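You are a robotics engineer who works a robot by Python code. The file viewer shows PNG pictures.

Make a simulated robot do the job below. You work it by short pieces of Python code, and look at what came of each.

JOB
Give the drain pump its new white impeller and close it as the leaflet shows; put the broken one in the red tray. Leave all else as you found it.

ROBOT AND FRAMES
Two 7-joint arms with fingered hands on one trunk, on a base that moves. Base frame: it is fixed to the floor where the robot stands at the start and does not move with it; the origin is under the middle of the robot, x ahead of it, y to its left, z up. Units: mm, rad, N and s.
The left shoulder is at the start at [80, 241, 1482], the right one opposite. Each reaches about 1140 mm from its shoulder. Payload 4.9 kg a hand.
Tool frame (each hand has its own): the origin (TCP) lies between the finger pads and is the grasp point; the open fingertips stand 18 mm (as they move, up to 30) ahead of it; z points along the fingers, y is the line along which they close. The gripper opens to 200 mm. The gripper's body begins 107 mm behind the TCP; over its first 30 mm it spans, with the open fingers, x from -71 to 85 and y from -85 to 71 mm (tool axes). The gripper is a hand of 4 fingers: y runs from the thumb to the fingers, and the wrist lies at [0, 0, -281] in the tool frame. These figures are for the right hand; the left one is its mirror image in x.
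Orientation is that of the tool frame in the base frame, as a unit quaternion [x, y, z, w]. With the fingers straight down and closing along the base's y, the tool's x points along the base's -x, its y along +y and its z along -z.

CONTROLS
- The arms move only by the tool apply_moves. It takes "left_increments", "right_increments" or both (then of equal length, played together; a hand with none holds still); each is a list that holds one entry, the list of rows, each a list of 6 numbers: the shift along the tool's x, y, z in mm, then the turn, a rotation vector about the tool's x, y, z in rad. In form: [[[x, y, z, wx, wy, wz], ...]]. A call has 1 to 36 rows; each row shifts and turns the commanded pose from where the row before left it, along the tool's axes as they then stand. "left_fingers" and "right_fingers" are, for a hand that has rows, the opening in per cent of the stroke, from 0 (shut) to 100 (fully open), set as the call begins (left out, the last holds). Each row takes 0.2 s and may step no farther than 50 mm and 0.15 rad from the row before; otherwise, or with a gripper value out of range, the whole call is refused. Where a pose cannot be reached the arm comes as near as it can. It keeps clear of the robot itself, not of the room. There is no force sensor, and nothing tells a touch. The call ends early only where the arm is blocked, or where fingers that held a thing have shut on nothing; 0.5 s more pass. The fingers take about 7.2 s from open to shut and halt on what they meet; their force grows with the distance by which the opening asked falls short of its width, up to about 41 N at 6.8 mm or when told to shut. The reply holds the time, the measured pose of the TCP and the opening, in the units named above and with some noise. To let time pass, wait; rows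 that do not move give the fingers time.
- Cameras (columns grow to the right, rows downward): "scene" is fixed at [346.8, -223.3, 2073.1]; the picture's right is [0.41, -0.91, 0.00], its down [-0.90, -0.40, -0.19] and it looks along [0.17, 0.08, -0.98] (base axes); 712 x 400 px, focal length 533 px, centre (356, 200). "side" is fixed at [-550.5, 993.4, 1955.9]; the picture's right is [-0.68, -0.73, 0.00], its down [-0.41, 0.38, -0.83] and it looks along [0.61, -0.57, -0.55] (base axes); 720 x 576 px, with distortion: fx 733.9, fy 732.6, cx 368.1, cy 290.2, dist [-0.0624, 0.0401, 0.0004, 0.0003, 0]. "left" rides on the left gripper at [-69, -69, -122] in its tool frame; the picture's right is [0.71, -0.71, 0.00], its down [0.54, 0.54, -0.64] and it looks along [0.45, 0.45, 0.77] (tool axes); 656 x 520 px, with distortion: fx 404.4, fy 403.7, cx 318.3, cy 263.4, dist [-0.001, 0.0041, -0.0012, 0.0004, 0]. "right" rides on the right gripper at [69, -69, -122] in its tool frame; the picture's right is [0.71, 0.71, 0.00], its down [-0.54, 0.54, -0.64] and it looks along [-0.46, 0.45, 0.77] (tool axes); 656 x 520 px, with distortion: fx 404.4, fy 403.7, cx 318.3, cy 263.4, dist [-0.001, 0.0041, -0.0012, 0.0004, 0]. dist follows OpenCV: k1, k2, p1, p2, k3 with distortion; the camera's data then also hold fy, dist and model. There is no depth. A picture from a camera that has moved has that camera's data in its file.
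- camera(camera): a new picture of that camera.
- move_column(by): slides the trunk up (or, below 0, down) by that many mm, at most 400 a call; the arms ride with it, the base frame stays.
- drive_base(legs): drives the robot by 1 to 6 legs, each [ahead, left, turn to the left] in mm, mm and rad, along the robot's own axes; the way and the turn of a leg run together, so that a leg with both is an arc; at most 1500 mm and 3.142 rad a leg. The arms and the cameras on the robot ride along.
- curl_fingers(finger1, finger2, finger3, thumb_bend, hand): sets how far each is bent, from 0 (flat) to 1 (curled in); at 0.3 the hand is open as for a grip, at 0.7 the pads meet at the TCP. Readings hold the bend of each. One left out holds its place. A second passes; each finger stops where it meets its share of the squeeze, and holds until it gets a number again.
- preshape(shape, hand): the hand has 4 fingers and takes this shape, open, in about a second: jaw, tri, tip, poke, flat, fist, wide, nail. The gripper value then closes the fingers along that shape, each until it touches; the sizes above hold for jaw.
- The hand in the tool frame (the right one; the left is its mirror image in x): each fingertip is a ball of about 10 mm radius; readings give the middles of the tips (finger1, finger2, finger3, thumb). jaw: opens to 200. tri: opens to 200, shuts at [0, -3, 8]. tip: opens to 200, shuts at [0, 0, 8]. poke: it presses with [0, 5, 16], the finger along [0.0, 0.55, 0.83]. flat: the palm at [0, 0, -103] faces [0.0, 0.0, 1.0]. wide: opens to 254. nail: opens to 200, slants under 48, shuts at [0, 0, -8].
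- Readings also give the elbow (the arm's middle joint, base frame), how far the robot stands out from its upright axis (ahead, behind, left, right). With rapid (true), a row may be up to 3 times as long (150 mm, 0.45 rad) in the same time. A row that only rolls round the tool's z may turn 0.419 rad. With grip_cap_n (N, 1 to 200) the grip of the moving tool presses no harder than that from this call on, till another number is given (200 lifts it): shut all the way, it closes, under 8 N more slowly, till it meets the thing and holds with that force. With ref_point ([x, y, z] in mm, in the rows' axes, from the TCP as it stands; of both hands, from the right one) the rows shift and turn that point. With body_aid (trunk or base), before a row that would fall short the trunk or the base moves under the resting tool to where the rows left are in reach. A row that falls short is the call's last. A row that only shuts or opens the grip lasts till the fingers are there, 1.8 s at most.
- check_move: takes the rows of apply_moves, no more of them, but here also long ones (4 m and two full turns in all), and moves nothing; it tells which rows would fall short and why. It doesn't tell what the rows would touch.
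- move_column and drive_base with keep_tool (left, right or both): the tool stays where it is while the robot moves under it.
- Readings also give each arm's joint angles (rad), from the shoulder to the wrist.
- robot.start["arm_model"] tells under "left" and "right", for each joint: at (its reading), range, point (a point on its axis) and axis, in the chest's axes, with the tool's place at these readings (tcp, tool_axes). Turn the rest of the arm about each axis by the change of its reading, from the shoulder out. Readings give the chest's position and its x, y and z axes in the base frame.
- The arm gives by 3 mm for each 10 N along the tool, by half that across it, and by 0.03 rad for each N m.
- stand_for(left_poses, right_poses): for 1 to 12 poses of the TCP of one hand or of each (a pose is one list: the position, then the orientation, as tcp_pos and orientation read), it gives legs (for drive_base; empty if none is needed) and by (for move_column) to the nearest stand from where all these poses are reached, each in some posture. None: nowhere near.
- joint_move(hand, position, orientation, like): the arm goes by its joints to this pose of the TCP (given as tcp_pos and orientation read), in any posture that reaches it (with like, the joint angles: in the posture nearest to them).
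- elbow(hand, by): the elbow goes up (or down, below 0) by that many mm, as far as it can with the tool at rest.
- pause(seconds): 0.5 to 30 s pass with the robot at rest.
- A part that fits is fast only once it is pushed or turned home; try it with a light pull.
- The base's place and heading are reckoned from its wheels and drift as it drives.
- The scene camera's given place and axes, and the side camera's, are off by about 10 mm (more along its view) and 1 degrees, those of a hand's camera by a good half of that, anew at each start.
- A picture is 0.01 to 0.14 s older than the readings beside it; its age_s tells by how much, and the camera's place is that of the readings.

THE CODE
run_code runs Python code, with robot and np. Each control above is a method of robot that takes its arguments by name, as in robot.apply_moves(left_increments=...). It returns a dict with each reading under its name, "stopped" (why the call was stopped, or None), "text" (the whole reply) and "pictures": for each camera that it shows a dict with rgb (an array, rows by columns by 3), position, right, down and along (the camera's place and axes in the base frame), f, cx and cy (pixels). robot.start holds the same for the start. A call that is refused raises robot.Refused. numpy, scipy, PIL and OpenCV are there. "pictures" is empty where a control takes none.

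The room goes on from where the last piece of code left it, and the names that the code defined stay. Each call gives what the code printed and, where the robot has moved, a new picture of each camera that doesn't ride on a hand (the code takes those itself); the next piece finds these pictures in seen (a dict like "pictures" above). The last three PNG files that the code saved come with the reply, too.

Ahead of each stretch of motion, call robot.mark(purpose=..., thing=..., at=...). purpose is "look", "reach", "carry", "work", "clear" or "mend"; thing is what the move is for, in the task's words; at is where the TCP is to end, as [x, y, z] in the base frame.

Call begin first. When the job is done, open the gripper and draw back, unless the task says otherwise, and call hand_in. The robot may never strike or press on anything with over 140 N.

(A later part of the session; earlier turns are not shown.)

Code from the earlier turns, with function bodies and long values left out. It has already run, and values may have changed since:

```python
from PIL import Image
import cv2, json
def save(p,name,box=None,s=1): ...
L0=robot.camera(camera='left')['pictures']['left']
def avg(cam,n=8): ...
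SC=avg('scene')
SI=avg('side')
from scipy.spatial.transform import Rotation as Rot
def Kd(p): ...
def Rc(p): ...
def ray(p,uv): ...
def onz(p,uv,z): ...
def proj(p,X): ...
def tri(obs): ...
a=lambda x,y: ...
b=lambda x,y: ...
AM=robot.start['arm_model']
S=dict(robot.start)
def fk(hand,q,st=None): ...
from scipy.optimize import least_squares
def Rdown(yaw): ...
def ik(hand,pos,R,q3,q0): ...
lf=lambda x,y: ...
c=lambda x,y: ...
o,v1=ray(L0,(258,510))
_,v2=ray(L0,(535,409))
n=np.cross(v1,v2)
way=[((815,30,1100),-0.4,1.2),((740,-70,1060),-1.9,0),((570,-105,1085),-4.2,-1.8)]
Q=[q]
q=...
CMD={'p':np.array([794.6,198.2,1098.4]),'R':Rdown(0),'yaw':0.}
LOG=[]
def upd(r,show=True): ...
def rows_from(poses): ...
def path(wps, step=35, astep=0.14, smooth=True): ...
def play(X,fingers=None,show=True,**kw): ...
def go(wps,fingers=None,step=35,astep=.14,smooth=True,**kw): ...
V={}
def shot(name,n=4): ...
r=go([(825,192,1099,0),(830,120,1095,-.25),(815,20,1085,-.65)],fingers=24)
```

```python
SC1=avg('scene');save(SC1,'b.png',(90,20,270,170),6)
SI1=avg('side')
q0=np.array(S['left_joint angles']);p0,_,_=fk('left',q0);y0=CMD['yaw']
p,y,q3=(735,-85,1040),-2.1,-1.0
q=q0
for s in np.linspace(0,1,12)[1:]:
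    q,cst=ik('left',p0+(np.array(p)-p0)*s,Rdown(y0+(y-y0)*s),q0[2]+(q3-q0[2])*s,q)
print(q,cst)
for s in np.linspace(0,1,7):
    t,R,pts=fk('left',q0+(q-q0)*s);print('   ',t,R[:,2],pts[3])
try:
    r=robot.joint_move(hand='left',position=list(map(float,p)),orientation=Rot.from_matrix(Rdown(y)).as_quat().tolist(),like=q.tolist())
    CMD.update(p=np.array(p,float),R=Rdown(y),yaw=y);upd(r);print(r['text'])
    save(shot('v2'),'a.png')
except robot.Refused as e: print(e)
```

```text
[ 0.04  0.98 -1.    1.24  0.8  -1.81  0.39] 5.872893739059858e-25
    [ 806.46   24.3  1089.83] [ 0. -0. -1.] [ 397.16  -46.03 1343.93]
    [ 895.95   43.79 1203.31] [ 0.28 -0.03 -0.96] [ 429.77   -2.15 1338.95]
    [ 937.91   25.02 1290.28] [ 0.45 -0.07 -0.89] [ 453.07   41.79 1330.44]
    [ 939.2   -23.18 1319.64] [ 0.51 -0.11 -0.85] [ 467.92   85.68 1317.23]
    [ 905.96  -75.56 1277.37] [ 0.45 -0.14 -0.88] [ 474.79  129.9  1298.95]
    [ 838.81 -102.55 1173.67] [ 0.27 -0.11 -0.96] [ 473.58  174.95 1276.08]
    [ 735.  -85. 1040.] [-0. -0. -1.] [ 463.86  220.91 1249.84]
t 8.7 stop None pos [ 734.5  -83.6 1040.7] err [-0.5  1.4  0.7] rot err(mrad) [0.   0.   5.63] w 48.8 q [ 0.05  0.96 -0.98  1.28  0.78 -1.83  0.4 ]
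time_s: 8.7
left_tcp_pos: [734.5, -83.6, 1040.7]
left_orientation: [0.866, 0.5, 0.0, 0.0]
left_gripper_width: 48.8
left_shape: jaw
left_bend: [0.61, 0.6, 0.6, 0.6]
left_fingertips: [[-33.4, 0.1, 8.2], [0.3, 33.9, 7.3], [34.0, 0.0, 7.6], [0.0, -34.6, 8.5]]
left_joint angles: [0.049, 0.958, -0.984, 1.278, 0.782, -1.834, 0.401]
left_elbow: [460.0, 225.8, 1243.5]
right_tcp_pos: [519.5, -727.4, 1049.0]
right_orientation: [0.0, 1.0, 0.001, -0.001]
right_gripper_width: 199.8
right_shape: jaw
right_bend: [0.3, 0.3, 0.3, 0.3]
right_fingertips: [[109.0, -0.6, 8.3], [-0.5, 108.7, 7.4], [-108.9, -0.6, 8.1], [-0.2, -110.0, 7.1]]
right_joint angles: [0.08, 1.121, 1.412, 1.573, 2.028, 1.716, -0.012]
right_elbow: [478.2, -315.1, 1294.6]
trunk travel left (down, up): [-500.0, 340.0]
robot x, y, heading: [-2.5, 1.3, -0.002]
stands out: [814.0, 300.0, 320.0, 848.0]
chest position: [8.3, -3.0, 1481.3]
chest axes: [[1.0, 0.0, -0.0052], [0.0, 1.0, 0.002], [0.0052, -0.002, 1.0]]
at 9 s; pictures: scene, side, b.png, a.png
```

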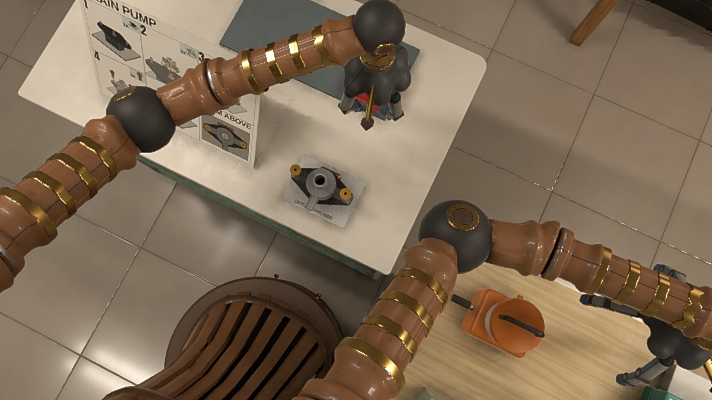

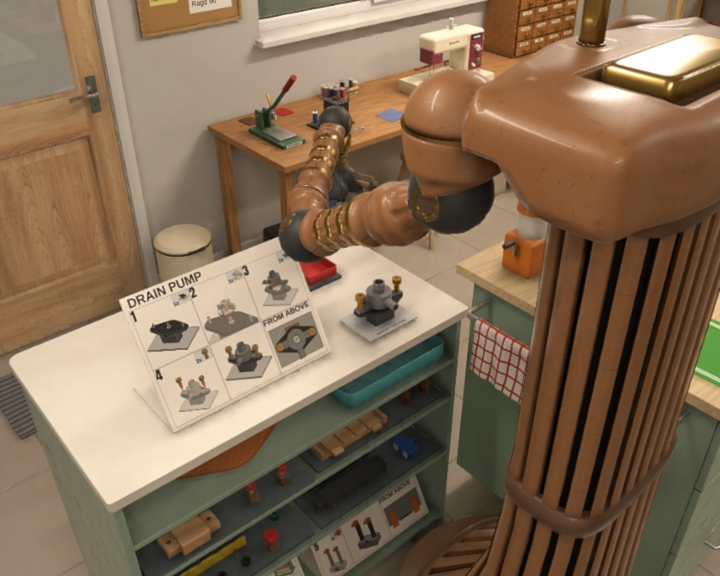

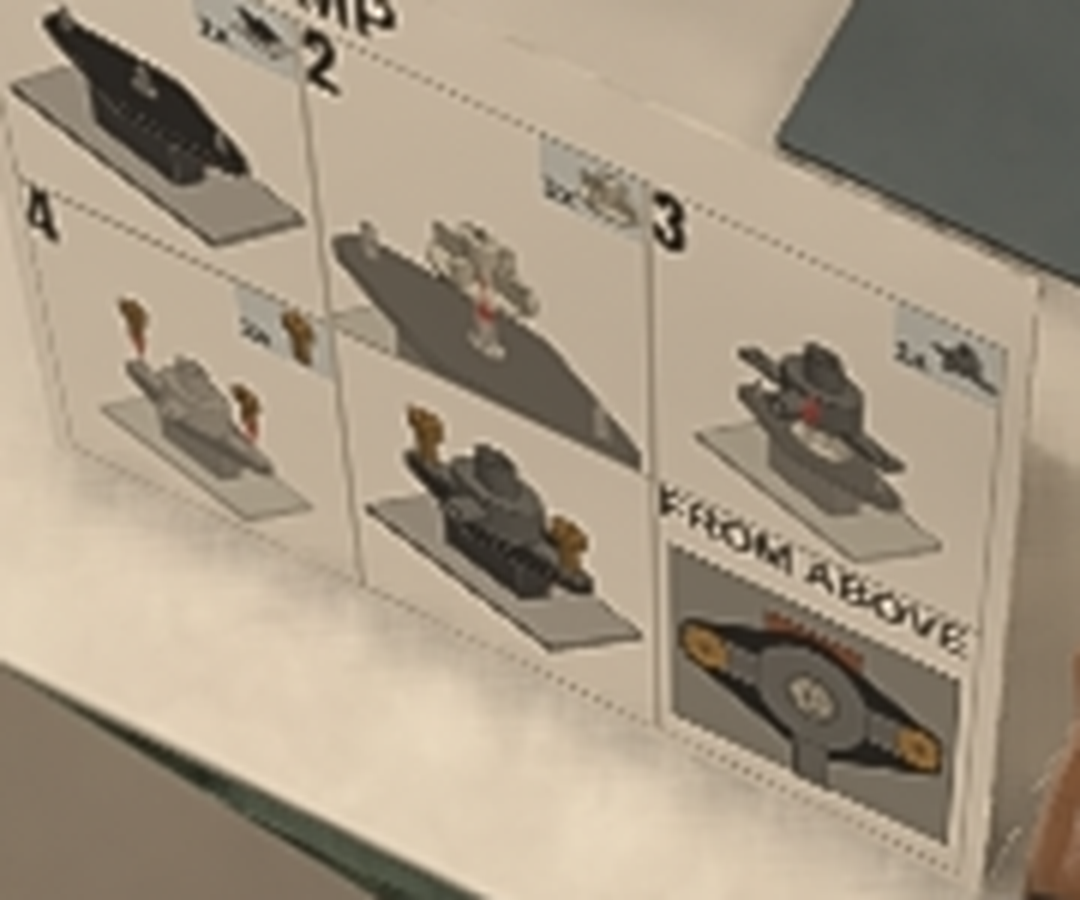

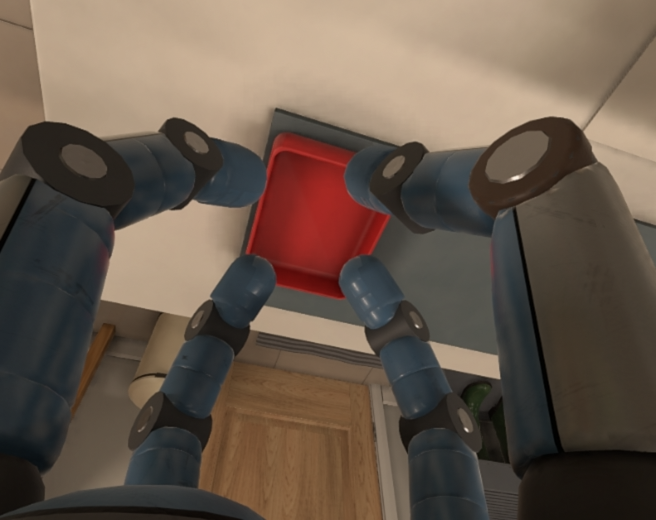

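```python
r=go([(600,-80,1035,-4.1)],step=30)
save(shot('v3'),'a.png',s=1.6)
r=go([(565,-95,1025,-4.9)],step=20)
save(shot('v4'),'b.png',s=1.6)
print(S['left_elbow'])
```

```text
t 12.4 stop None pos [ 600.3  -80.9 1036.1] err [ 0.3 -0.9  1.1] rot err(mrad) [ 1.78 -0.92 -0.21] w 48.8 q [ 0.28  1.   -1.39  1.72  1.01 -1.8  -1.21]
t 14.2 stop None pos [ 565.4  -95.5 1026.7] err [ 0.4 -0.5  1.7] rot err(mrad) [ 2.82 -0.27 -3.7 ] w 48.8 q [ 0.28  1.08 -1.52  1.77  1.09 -1.71 -1.89]
[472.2, 313.5, 1273.7]
at 14 s; pictures: scene, side, a.png, b.png
```

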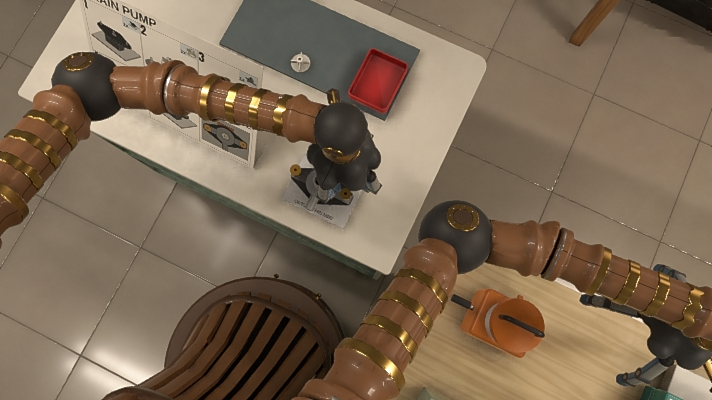

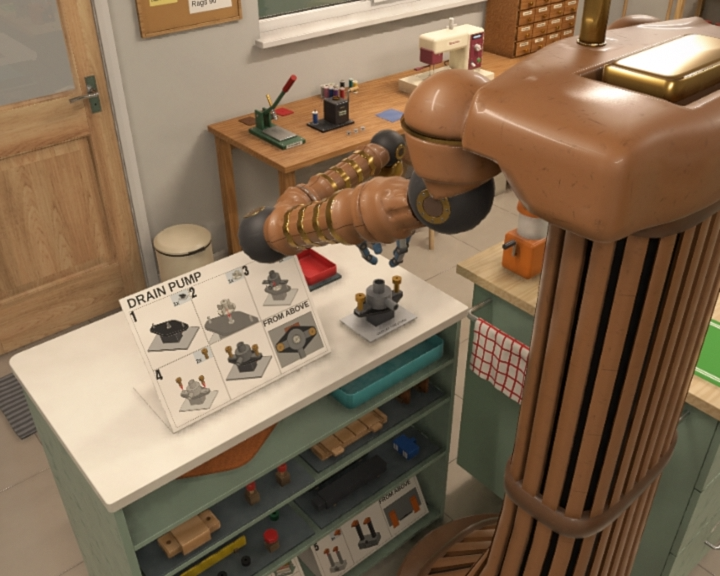

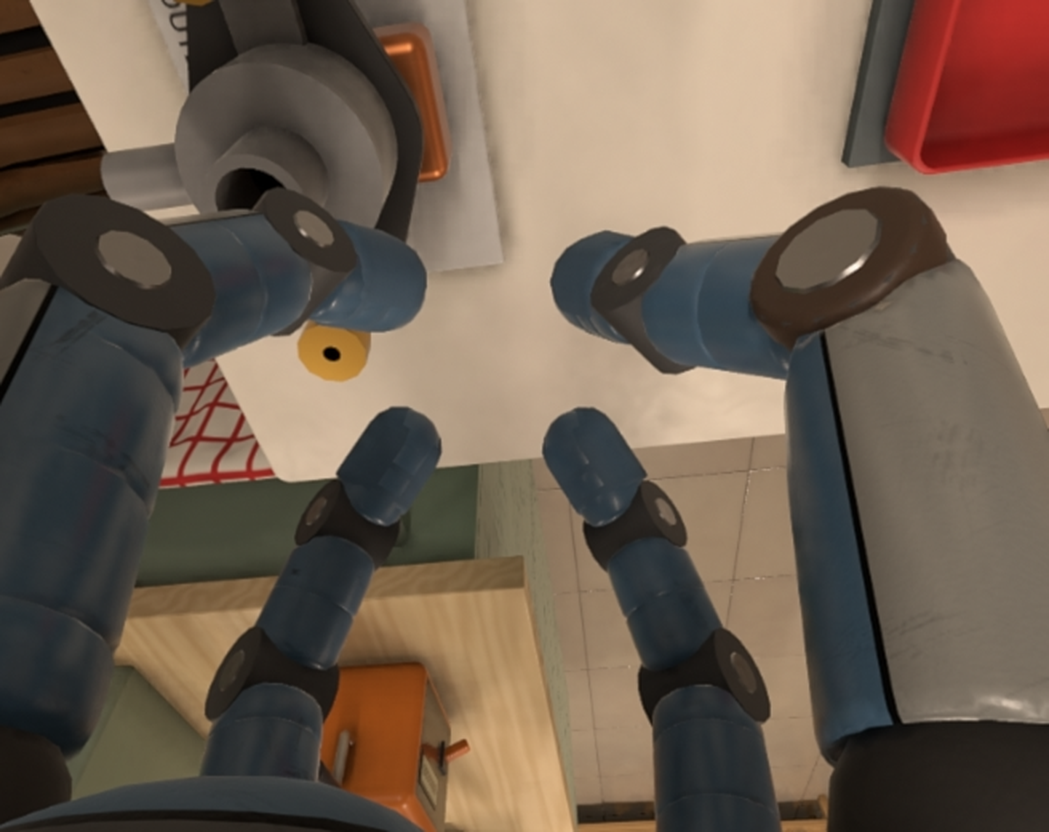

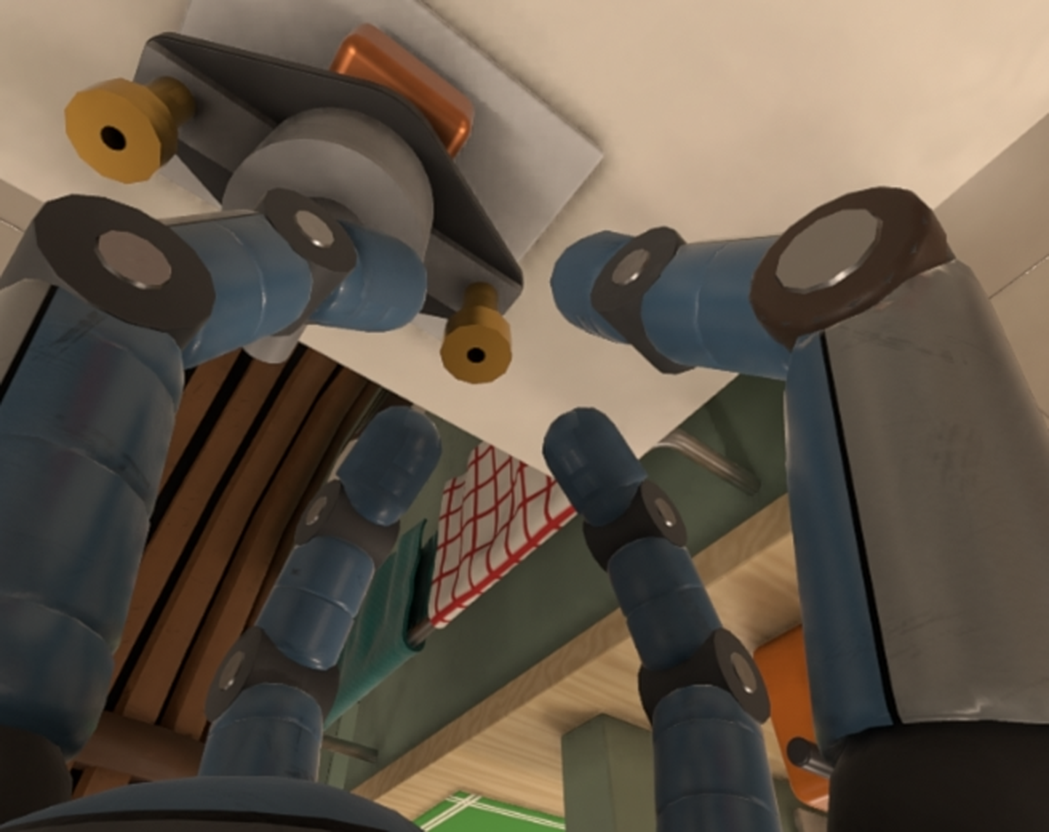

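```python
def toolpose(p):
    return p['tcp'],Rot.from_quat(p['quat']).as_matrix()
for k,p in V.items():
    t,R=toolpose(p);print(k,R.T@(p['position']-t),(R.T@Rc(p)).T.round(4).tolist())
def overlay(p,curves,name,box=None,s=4,pts=None):
    if box is None: box=(0,0,p['rgb'].shape[1],p['rgb'].shape[0])
    im=np.array(Image.fromarray(p['rgb']).crop(box).resize((int((box[2]-box[0])*s),int((box[3]-box[1])*s)),Image.BICUBIC))
    cols=[(0,255,0),(255,0,255),(0,255,255),(255,60,60),(255,255,0),(80,120,255)]
    for i,C in enumerate(curves):
        uv=(proj(p,C)+.5-np.array(box[:2]))*s-.5
        for u in uv:
            if abs(u).max()<1e4: cv2.circle(im,(int(round(u[0])),int(round(u[1]))),1,cols[i%6],-1)
    if name: Image.fromarray(im).save(name)
    return im
def sph(p,c,r,n=48):
    d=c-p['position'];L=np.linalg.norm(d);d=d/L;e1=np.cross(d,[0,0,1.]);e1/=np.linalg.norm(e1);e2=np.cross(d,e1)
    t=np.linspace(0,2*np.pi,n,endpoint=False)[:,None]
    return c-d*r*r/L+r*np.sqrt(1-r*r/L/L)*(np.cos(t)*e1+np.sin(t)*e2)
def circ(c,r,n=60,ph=0):
    t=np.linspace(0,2*np.pi,n,endpoint=False)+ph;return np.array(c,float)+r*np.c_[np.cos(t),np.sin(t),0*t]
p=V['v4'];t,R=toolpose(p)
overlay(p,[sph(p,t+R@x,10) for x in p['tips']],'a.png',(180,110,440,350),4)
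p=V['v0'];t,R=toolpose(p)
overlay(p,[sph(p,t+R@x,10) for x in p['tips']],'b.png',None,2)
save(V['v4'],'c.png',(20,0,400,260),3.5)
```

```text
v0 [ -67.41  -70.39 -123.48] [[0.7081, -0.7061, -0.0014], [0.541, 0.5438, -0.6415], [0.4538, 0.4535, 0.7671]]
v1 [ -70.08  -69.19 -123.89] [[0.7064, -0.7078, 0.0008], [0.5422, 0.5405, -0.6433], [0.4549, 0.4549, 0.7656]]
v2 [ -71.    -67.78 -123.4 ] [[0.7057, -0.7085, 0.0029], [0.5432, 0.5383, -0.6444], [0.455, 0.4563, 0.7647]]
v3 [ -69.4   -68.42 -122.71] [[0.7077, -0.7066, -0.0015], [0.541, 0.5432, -0.6421], [0.4545, 0.4536, 0.7666]]
v4 [ -68.25  -69.22 -122.23] [[0.7079, -0.7063, 0.0014], [0.5414, 0.5413, -0.6433], [0.4536, 0.4561, 0.7656]]
at 14 s; pictures: a.png, b.png, c.png
```

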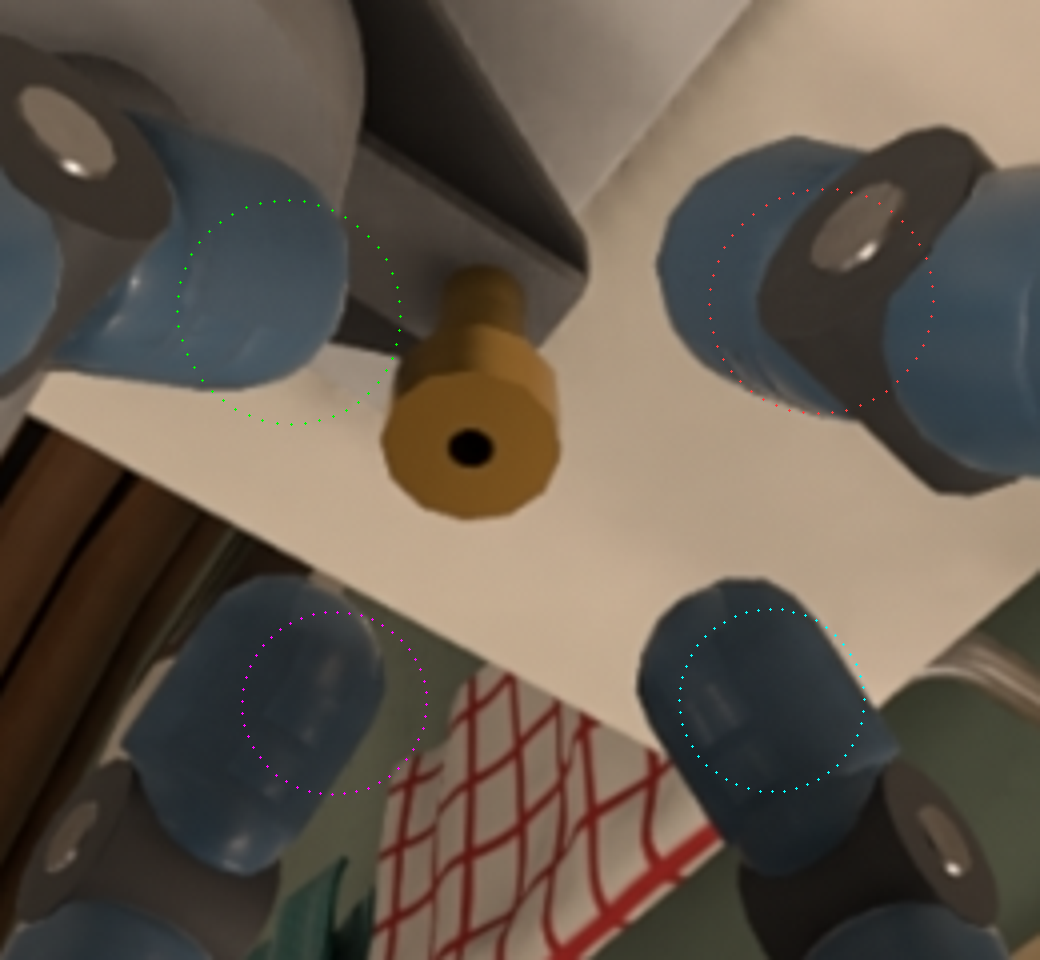

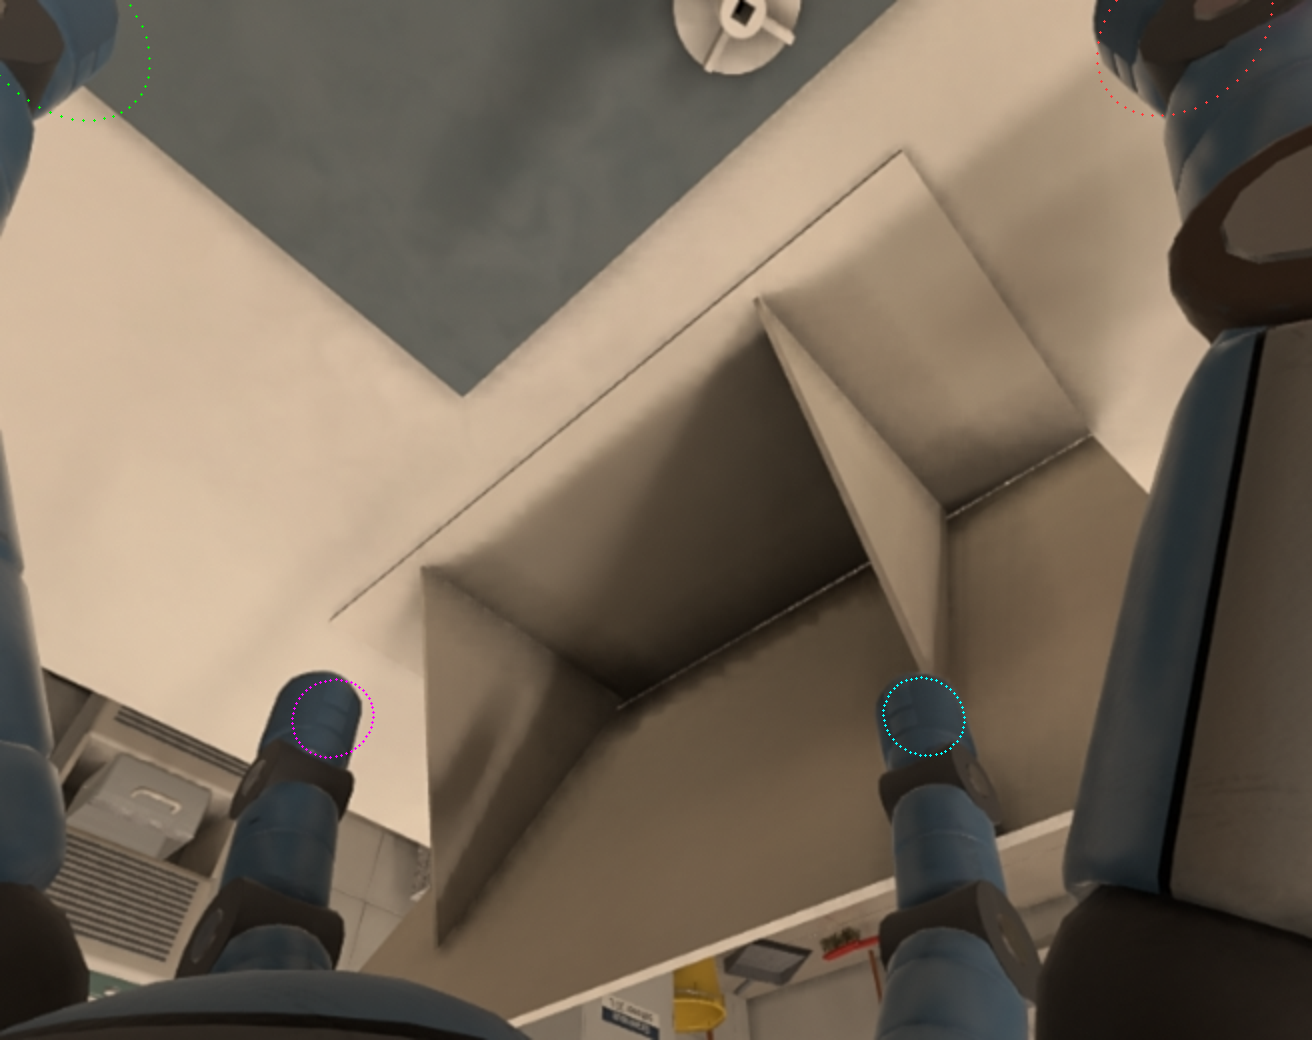

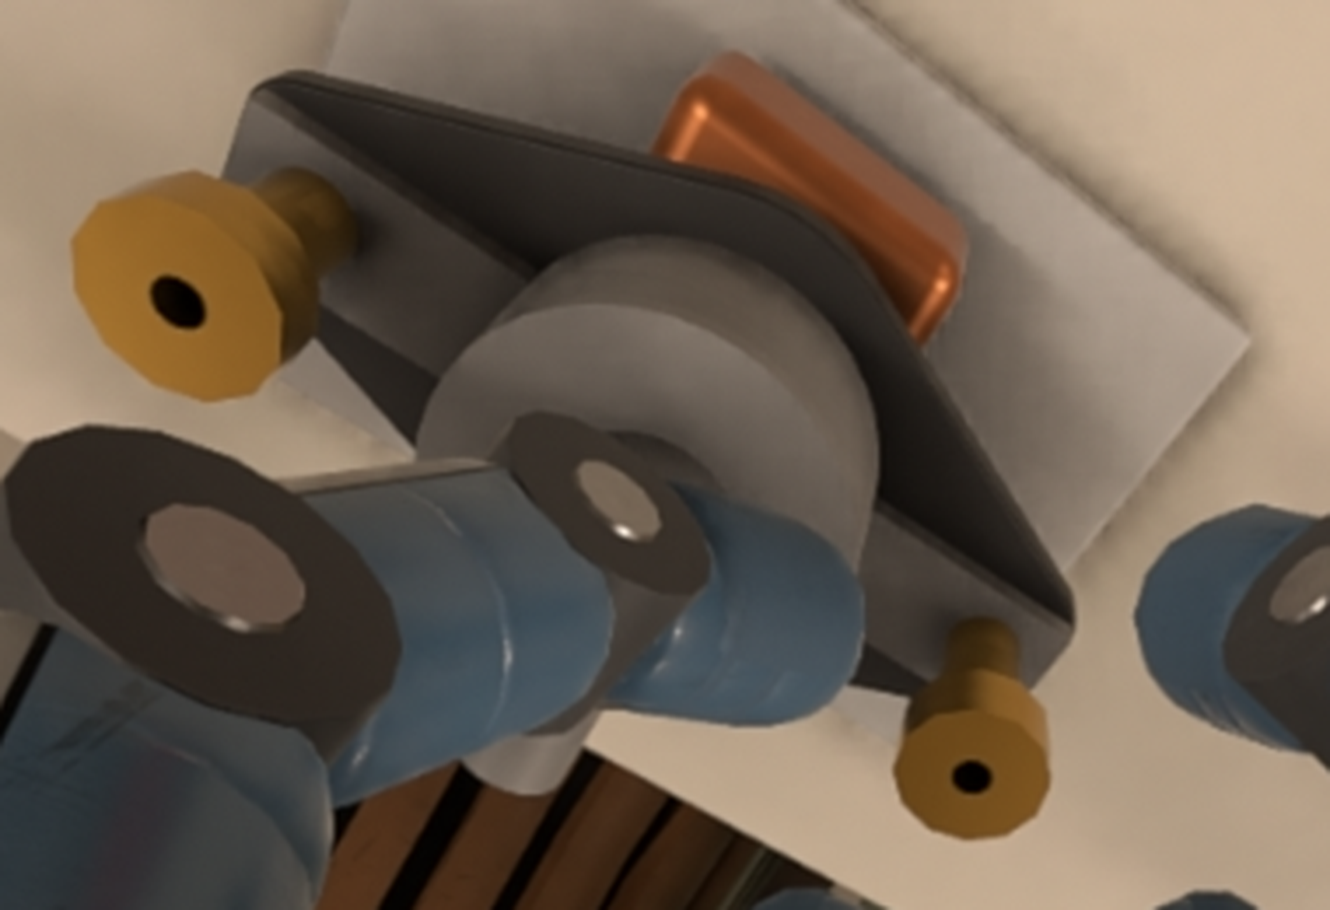

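```python
import time
for i in range(6):
    r=robot.camera(camera='left');p=r['pictures']['left'];print(r.keys(),p['position'],p['along'].round(4).tolist(),p['right'].round(4).tolist(),p['age_s'])
print(V['v4']['position'])
def grid(p,name,box,s):
    im=np.array(Image.fromarray(p['rgb']).crop(box).resize((int((box[2]-box[0])*s),int((box[3]-box[1])*s)),Image.BICUBIC))
    if name: Image.fromarray(im).save(name)
    return im
def tiles(items,name,h=20,s=8,cols=4,gain=1):
    ims=[]
    for p,(u,v) in items:
        im=grid(p,None,(u-h,v-h,u+h,v+h),s);im=np.clip(im*float(gain),0,255).astype(np.uint8);im[0]=255;im[:,0]=255;ims.append(im)
    while len(ims)%cols: ims.append(np.zeros_like(ims[0]))
    Image.fromarray(np.vstack([np.hstack(ims[i:i+cols]) for i in range(0,len(ims),cols)])).save(name)
save(V['v1'],'a.png',(120,0,656,430),2.5)
save(V['v3'],'b.png',(40,0,340,250),4)
save(V['v2'],'c.png',(180,80,480,330),4)
```

```text
dict_keys(['stopped', 'text', 'taken', 'pictures']) [ 646.3  -42.  1149.1] [-0.5339, -0.3565, -0.7668] [0.5588, -0.8293, -0.0036] 0.025
dict_keys(['stopped', 'text', 'taken', 'pictures']) [ 646.3  -42.  1149.1] [-0.5339, -0.3565, -0.7668] [0.5588, -0.8293, -0.0036] 0.025
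dict_keys(['stopped', 'text', 'taken', 'pictures']) [ 646.3  -42.  1149.1] [-0.5339, -0.3565, -0.7668] [0.5588, -0.8293, -0.0036] 0.025
dict_keys(['stopped', 'text', 'taken', 'pictures']) [ 646.3  -42.  1149.1] [-0.5339, -0.3565, -0.7668] [0.5588, -0.8293, -0.0036] 0.025
dict_keys(['stopped', 'text', 'taken', 'pictures']) [ 646.3  -42.  1149.1] [-0.5339, -0.3565, -0.7668] [0.5588, -0.8293, -0.0036] 0.025
dict_keys(['stopped', 'text', 'taken', 'pictures']) [ 646.3  -42.  1149.1] [-0.5339, -0.3565, -0.7668] [0.5588, -0.8293, -0.0036] 0.025
[ 646.3  -42.  1149.1]
at 14 s; pictures: a.png, b.png, c.png
```

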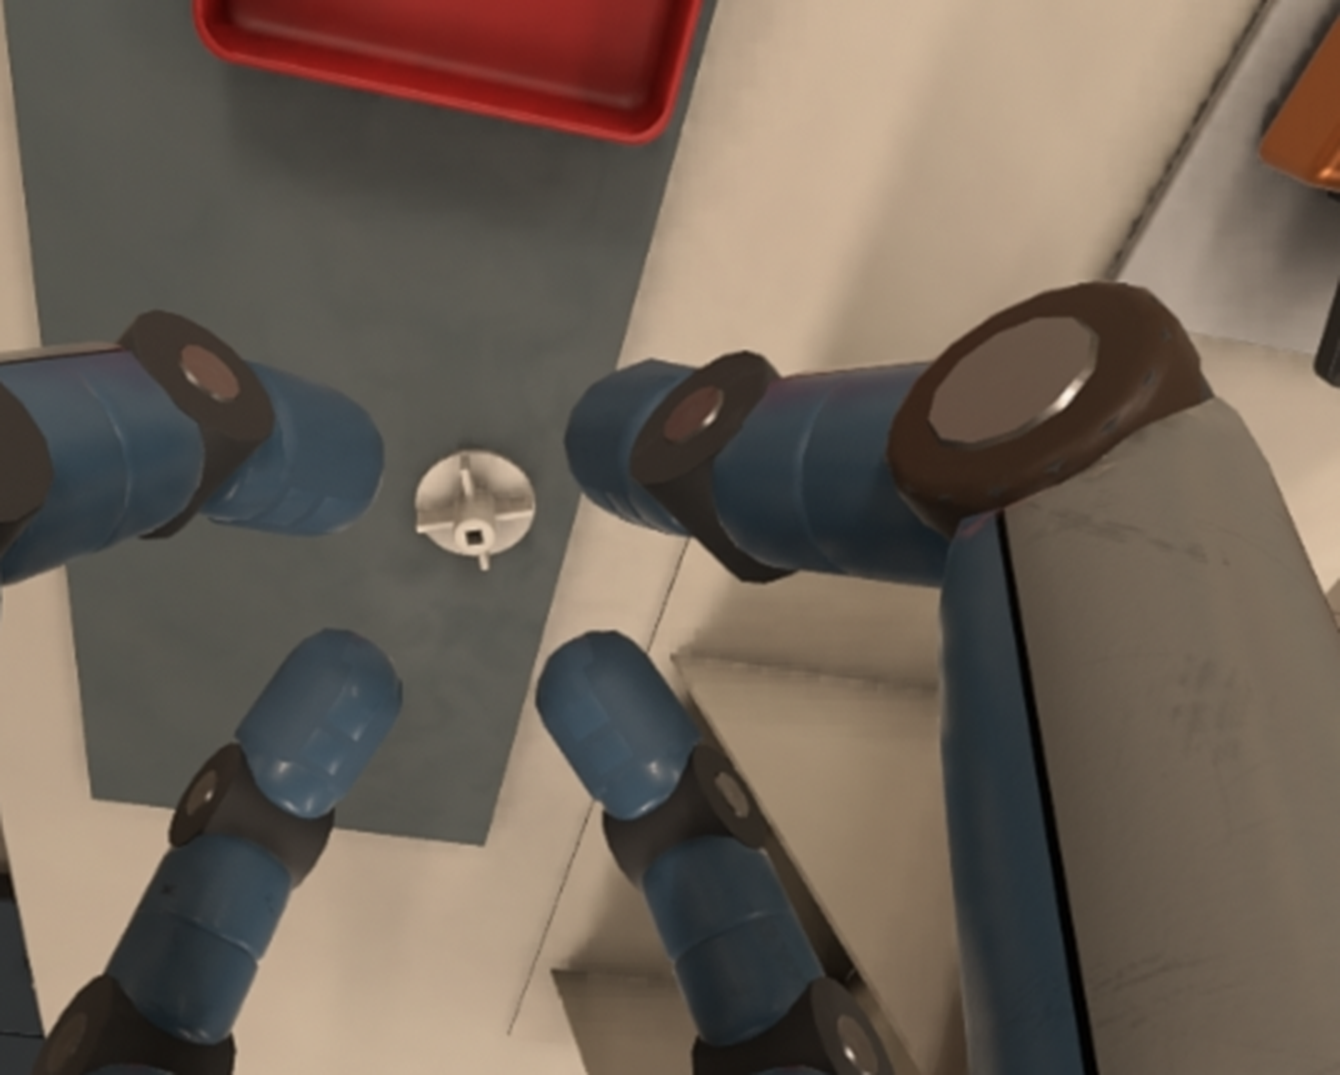

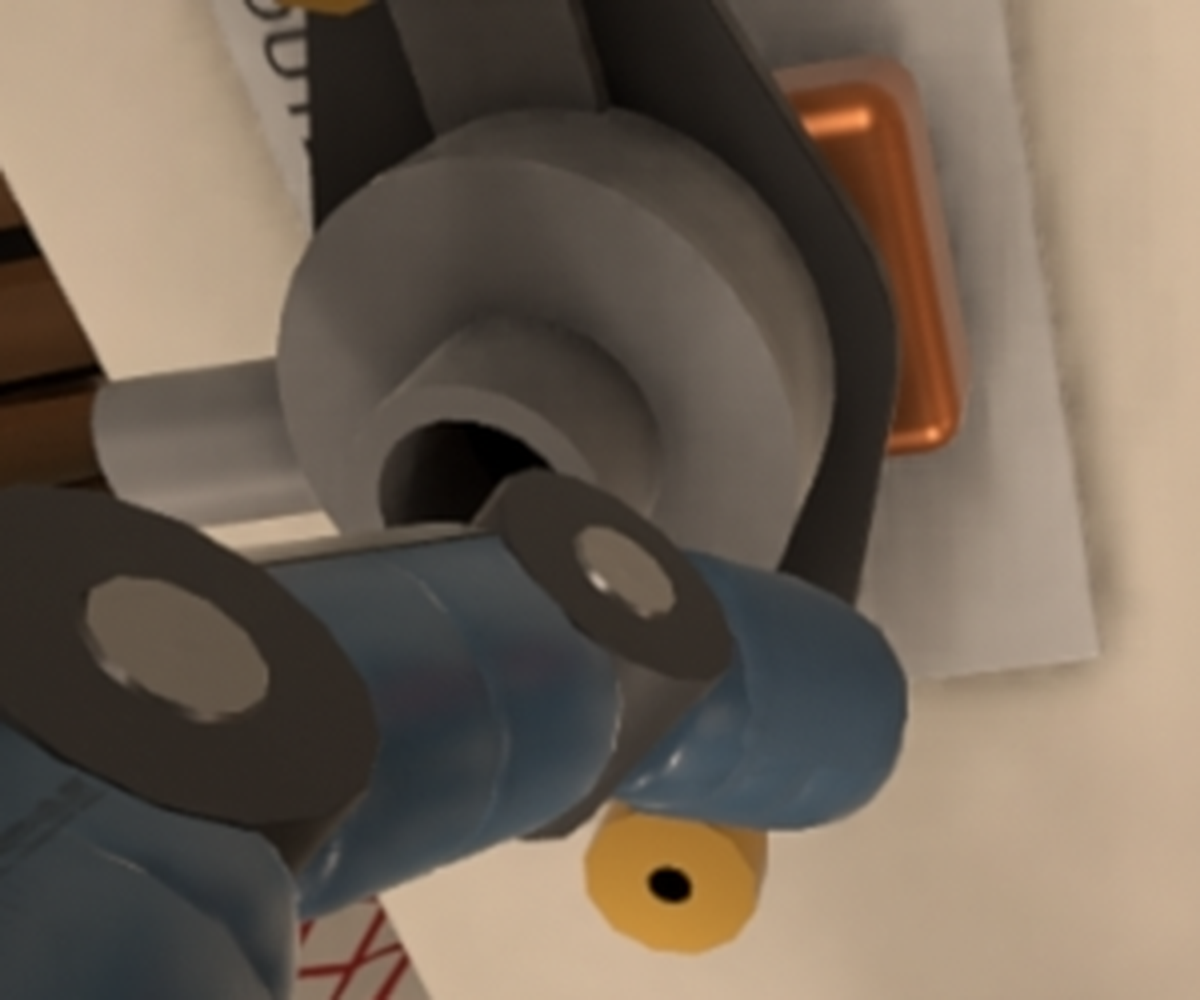

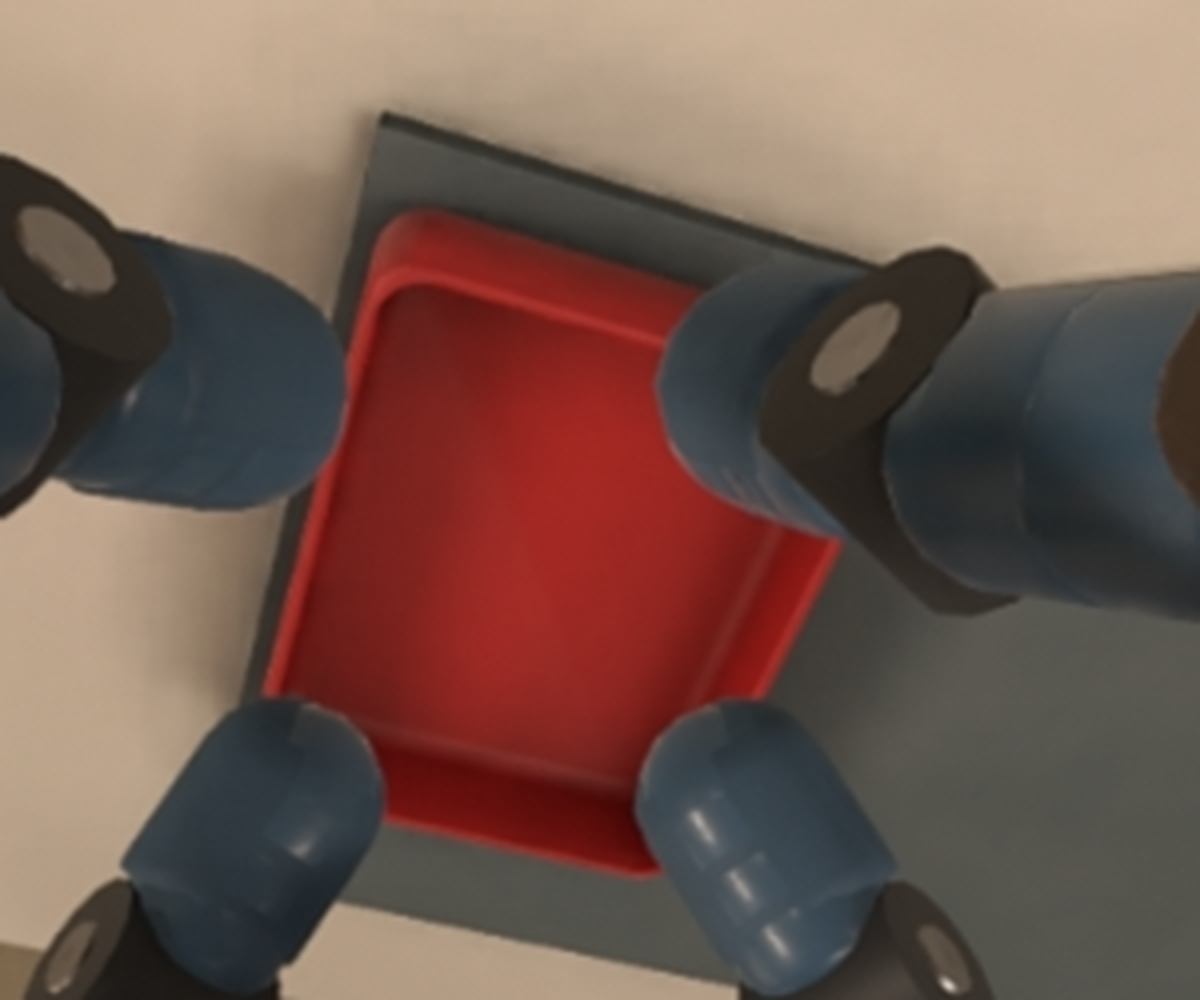

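```python
s40,c40=np.sin(np.radians(40)),np.cos(np.radians(40));h=np.sqrt(.5)
Rm0=np.array([[h,-h,0],[h*c40,h*c40,-s40],[h*s40,h*s40,c40]]).T;tm0=np.array([-69.,-69,-122.3])
def tool_from_cam(p):
    R=Rc(p)@Rm0.T;return p['position']-R@tm0,R
for k,p in V.items():
    t,R=tool_from_cam(p);t2,R2=toolpose(p);print(k,'cam-cmd',t-p['cmd'][0],1000*Rot.from_matrix(R@p['cmd'][1].T).as_rotvec(),' read-cmd',t2-p['cmd'][0],1000*Rot.from_matrix(R2@p['cmd'][1].T).as_rotvec())
def mk(p,t,R,he):
    q=dict(p);Rm=Rm0@Rot.from_rotvec(np.array(he[3:])/1000).as_matrix();M=R@Rm
    q['position']=t+R@(tm0+he[:3]);q['right'],q['down'],q['along']=M.T;q['T']=(t,R);return q
def U(x,y,s,ox=0,oy=0): return (ox+x/s-.5,oy+y/s-.5)
OBS={'nutR':{'v3':U(669.5,885.5,4,40),'v4':U(471.5,448.5,4,180,110)},
'plFR':{'v3':U(1098,657,4,40),'v4':U(1249,340,3.5,20)},
'imp':{'v0':U(518,62,10,320),'v1':U(475,537,2.5,120)},
'matNL':{'v0':U(464,397,2),'v1':U(486,846,2.5,120)},
'g1':{'v0':U(755,298,2),'v1':U(672,655,2.5,120)},
'g2':{'v0':U(423,567,2),'v1':U(552,970,2.5,120)},
'bFL':{'v0':U(331,619,2),'v1':U(510,1034,2.5,120)}}
TIPS=[([-34,0,8],U(232,275,4,180,110)),([0,34,8],U(289,669,4,180,110)),([34,0,8],U(734,673,4,180,110)),([0,-34,8],U(772,258,4,180,110)),([0,110,8],U(319,712,2)),([110,0,8],U(919,714,2))]
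def BA(src,sp=.5,sr=1.,ws=1.5,show=True):
    vs=sorted({v for o in OBS.values() for v in o});ks=list(OBS)
    X0=np.array([tri([(V[v],u) for v,u in OBS[k].items()])[0] for k in ks])
    base={v:src(V[v]) for v in vs}
    def un(x):
        he=x[:6];D=x[6:6+6*len(vs)].reshape(-1,6);X=x[6+6*len(vs):].reshape(-1,3)
        cams={v:mk(V[v],base[v][0]+d[:3],Rot.from_rotvec(d[3:]/1000).as_matrix()@base[v][1],he) for v,d in zip(vs,D)}
        return he,D,X,cams
    def f(x):
        he,D,X,cams=un(x);r=[he[:3]/4,he[3:]/8,(D[:,:3]/sp).ravel(),(D[:,3:]/sr).ravel()]
        for k,Xk in zip(ks,X):
            for v,u in OBS[k].items(): r.append((proj(cams[v],Xk)[0]-u)/.4)
        c0=mk(V['v0'],np.zeros(3),np.eye(3),he)
        for Xt,u in TIPS: r.append((proj(c0,Xt)[0]-u)/ws)
        return np.concatenate(r)
    r=least_squares(f,np.r_[np.zeros(6+6*len(vs)),X0.ravel()]);he,D,X,cams=un(r.x)
    sd=np.sqrt(np.diag(np.linalg.inv(r.jac.T@r.jac)))
    if show:
        print('cost',r.cost,'he',he,'sd',sd[:6]);print('tips res',r.fun[-2*len(TIPS):]*ws)
        for v,d in zip(vs,D): print('  ',v,d)
        for k,x,s in zip(ks,X,sd[6+6*len(vs):].reshape(-1,3)): print('  ',k,x,s)
    return he,dict(zip(ks,X)),cams
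BA(toolpose);HE,PT,CAMS=BA(tool_from_cam)
```

```text
v0 cam-cmd [-1.47 -1.57  1.01] [-0.19  1.84  0.62]  read-cmd [0. 0. 0.] [2. 2. 2.]
v1 cam-cmd [-2.36  1.99  2.86] [1.45 1.25 5.57]  read-cmd [-3.1  2.7  1.2] [0.64 1.9  4.6 ]
v2 cam-cmd [-0.15 -1.03  2.01] [-2.29 -2.8   7.68]  read-cmd [-0.5  1.4  0.7] [0.   0.   5.63]
v3 cam-cmd [-0.28 -0.81  1.43] [ 2.41 -2.57 -0.99]  read-cmd [ 0.3 -0.9  1.1] [ 1.78 -0.92 -0.21]
v4 cam-cmd [ 0.25 -1.09  1.69] [ 3.6   1.07 -4.83]  read-cmd [ 0.4 -0.5  1.7] [ 2.82 -0.27 -3.7 ]
cost 6.177470393148167 he [ 6.95  0.1   1.11 -1.15 -0.91  1.82] sd [0.72 0.76 1.02 5.15 3.53 3.84]
tips res [-0.66 -1.4  -0.16  0.93  0.35 -0.26  0.37  2.57 -0.15 -0.58  1.32 -2.  ]
   v0 [-0.21  0.03  0.07 -0.09  0.22 -0.25]
   v1 [ 0.21 -0.03 -0.07  0.05 -0.21  0.1 ]
   v3 [-0.07 -0.04  0.08 -0.01  0.02  0.02]
   v4 [ 0.07  0.04 -0.08  0.   -0.01 -0.01]
   nutR [ 535.91 -107.21  965.25] [1.44 1.26 2.87]
   plFR [ 593.49 -128.27  871.46] [0.79 2.02 5.79]
   imp [799.57 134.82 892.97] [0.79 1.27 1.82]
   matNL [768.53 340.27 867.52] [1.2  2.31 3.69]
   g1 [703.23 204.9  861.86] [1.04 1.41 2.59]
   g2 [713.12 455.53 862.91] [1.76 4.07 4.81]
   bFL [726.14 540.68 857.74] [2.01 6.05 5.92]
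cost 5.454942311042916 he [ 7.15  0.5  -0.03  5.02  0.22 -0.31] sd [0.72 0.76 1.02 5.17 3.52 3.83]
tips res [-0.1  -1.59 -0.12  0.79  0.04 -0.17  0.18  2.69 -0.37 -0.57  0.67 -1.42]
   v0 [ 0.03 -0.01  0.09  0.06  0.08  0.17]
   v1 [-0.03  0.01 -0.09 -0.13 -0.09 -0.15]
   v3 [-0.01 -0.01  0.05  0.01 -0.01  0.02]
   v4 [ 0.01  0.01 -0.05 -0.01  0.02 -0.02]
   nutR [ 534.1  -108.56  962.16] [1.45 1.26 2.93]
   plFR [ 592.88 -129.92  865.21] [0.8  2.05 6.  ]
   imp [800.   131.73 896.23] [0.79 1.26 1.82]
   matNL [768.74 336.32 869.29] [1.19 2.29 3.69]
   g1 [704.06 201.19 864.44] [1.04 1.4  2.58]
   g2 [713.29 451.12 863.77] [1.75 4.04 4.84]
   bFL [726.06 536.2  858.02] [2.   6.02 5.96]
at 14 s; pictures: none, as the robot has not moved
```

```python
robot.mark(purpose='reach',thing='right thumb nut of the drain pump',at=[535,-108,966])
r=go([(535,-108,997,-5.53)],fingers=17,step=15)
save(shot('v5'),'a.png',(0,0,460,360),3)
print(S['left_fingertips'],S["left joints allow a turn about the tool's z of"])
```

```text
t 15.7 stop None pos [ 533.6 -109.4  998.2] err [-1.4 -1.4  1.2] rot err(mrad) [ 7.05 -1.51  0.4 ] w 33.6 q [ 0.26  1.12 -1.65  1.79  1.11 -1.61 -2.42]
[[-25.9, -0.2, 8.0], [0.0, 27.1, 8.5], [26.5, 0.2, 7.5], [0.2, -25.6, 7.6]] [0.698, -5.76]
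at 16 s; pictures: scene, side, a.png
```

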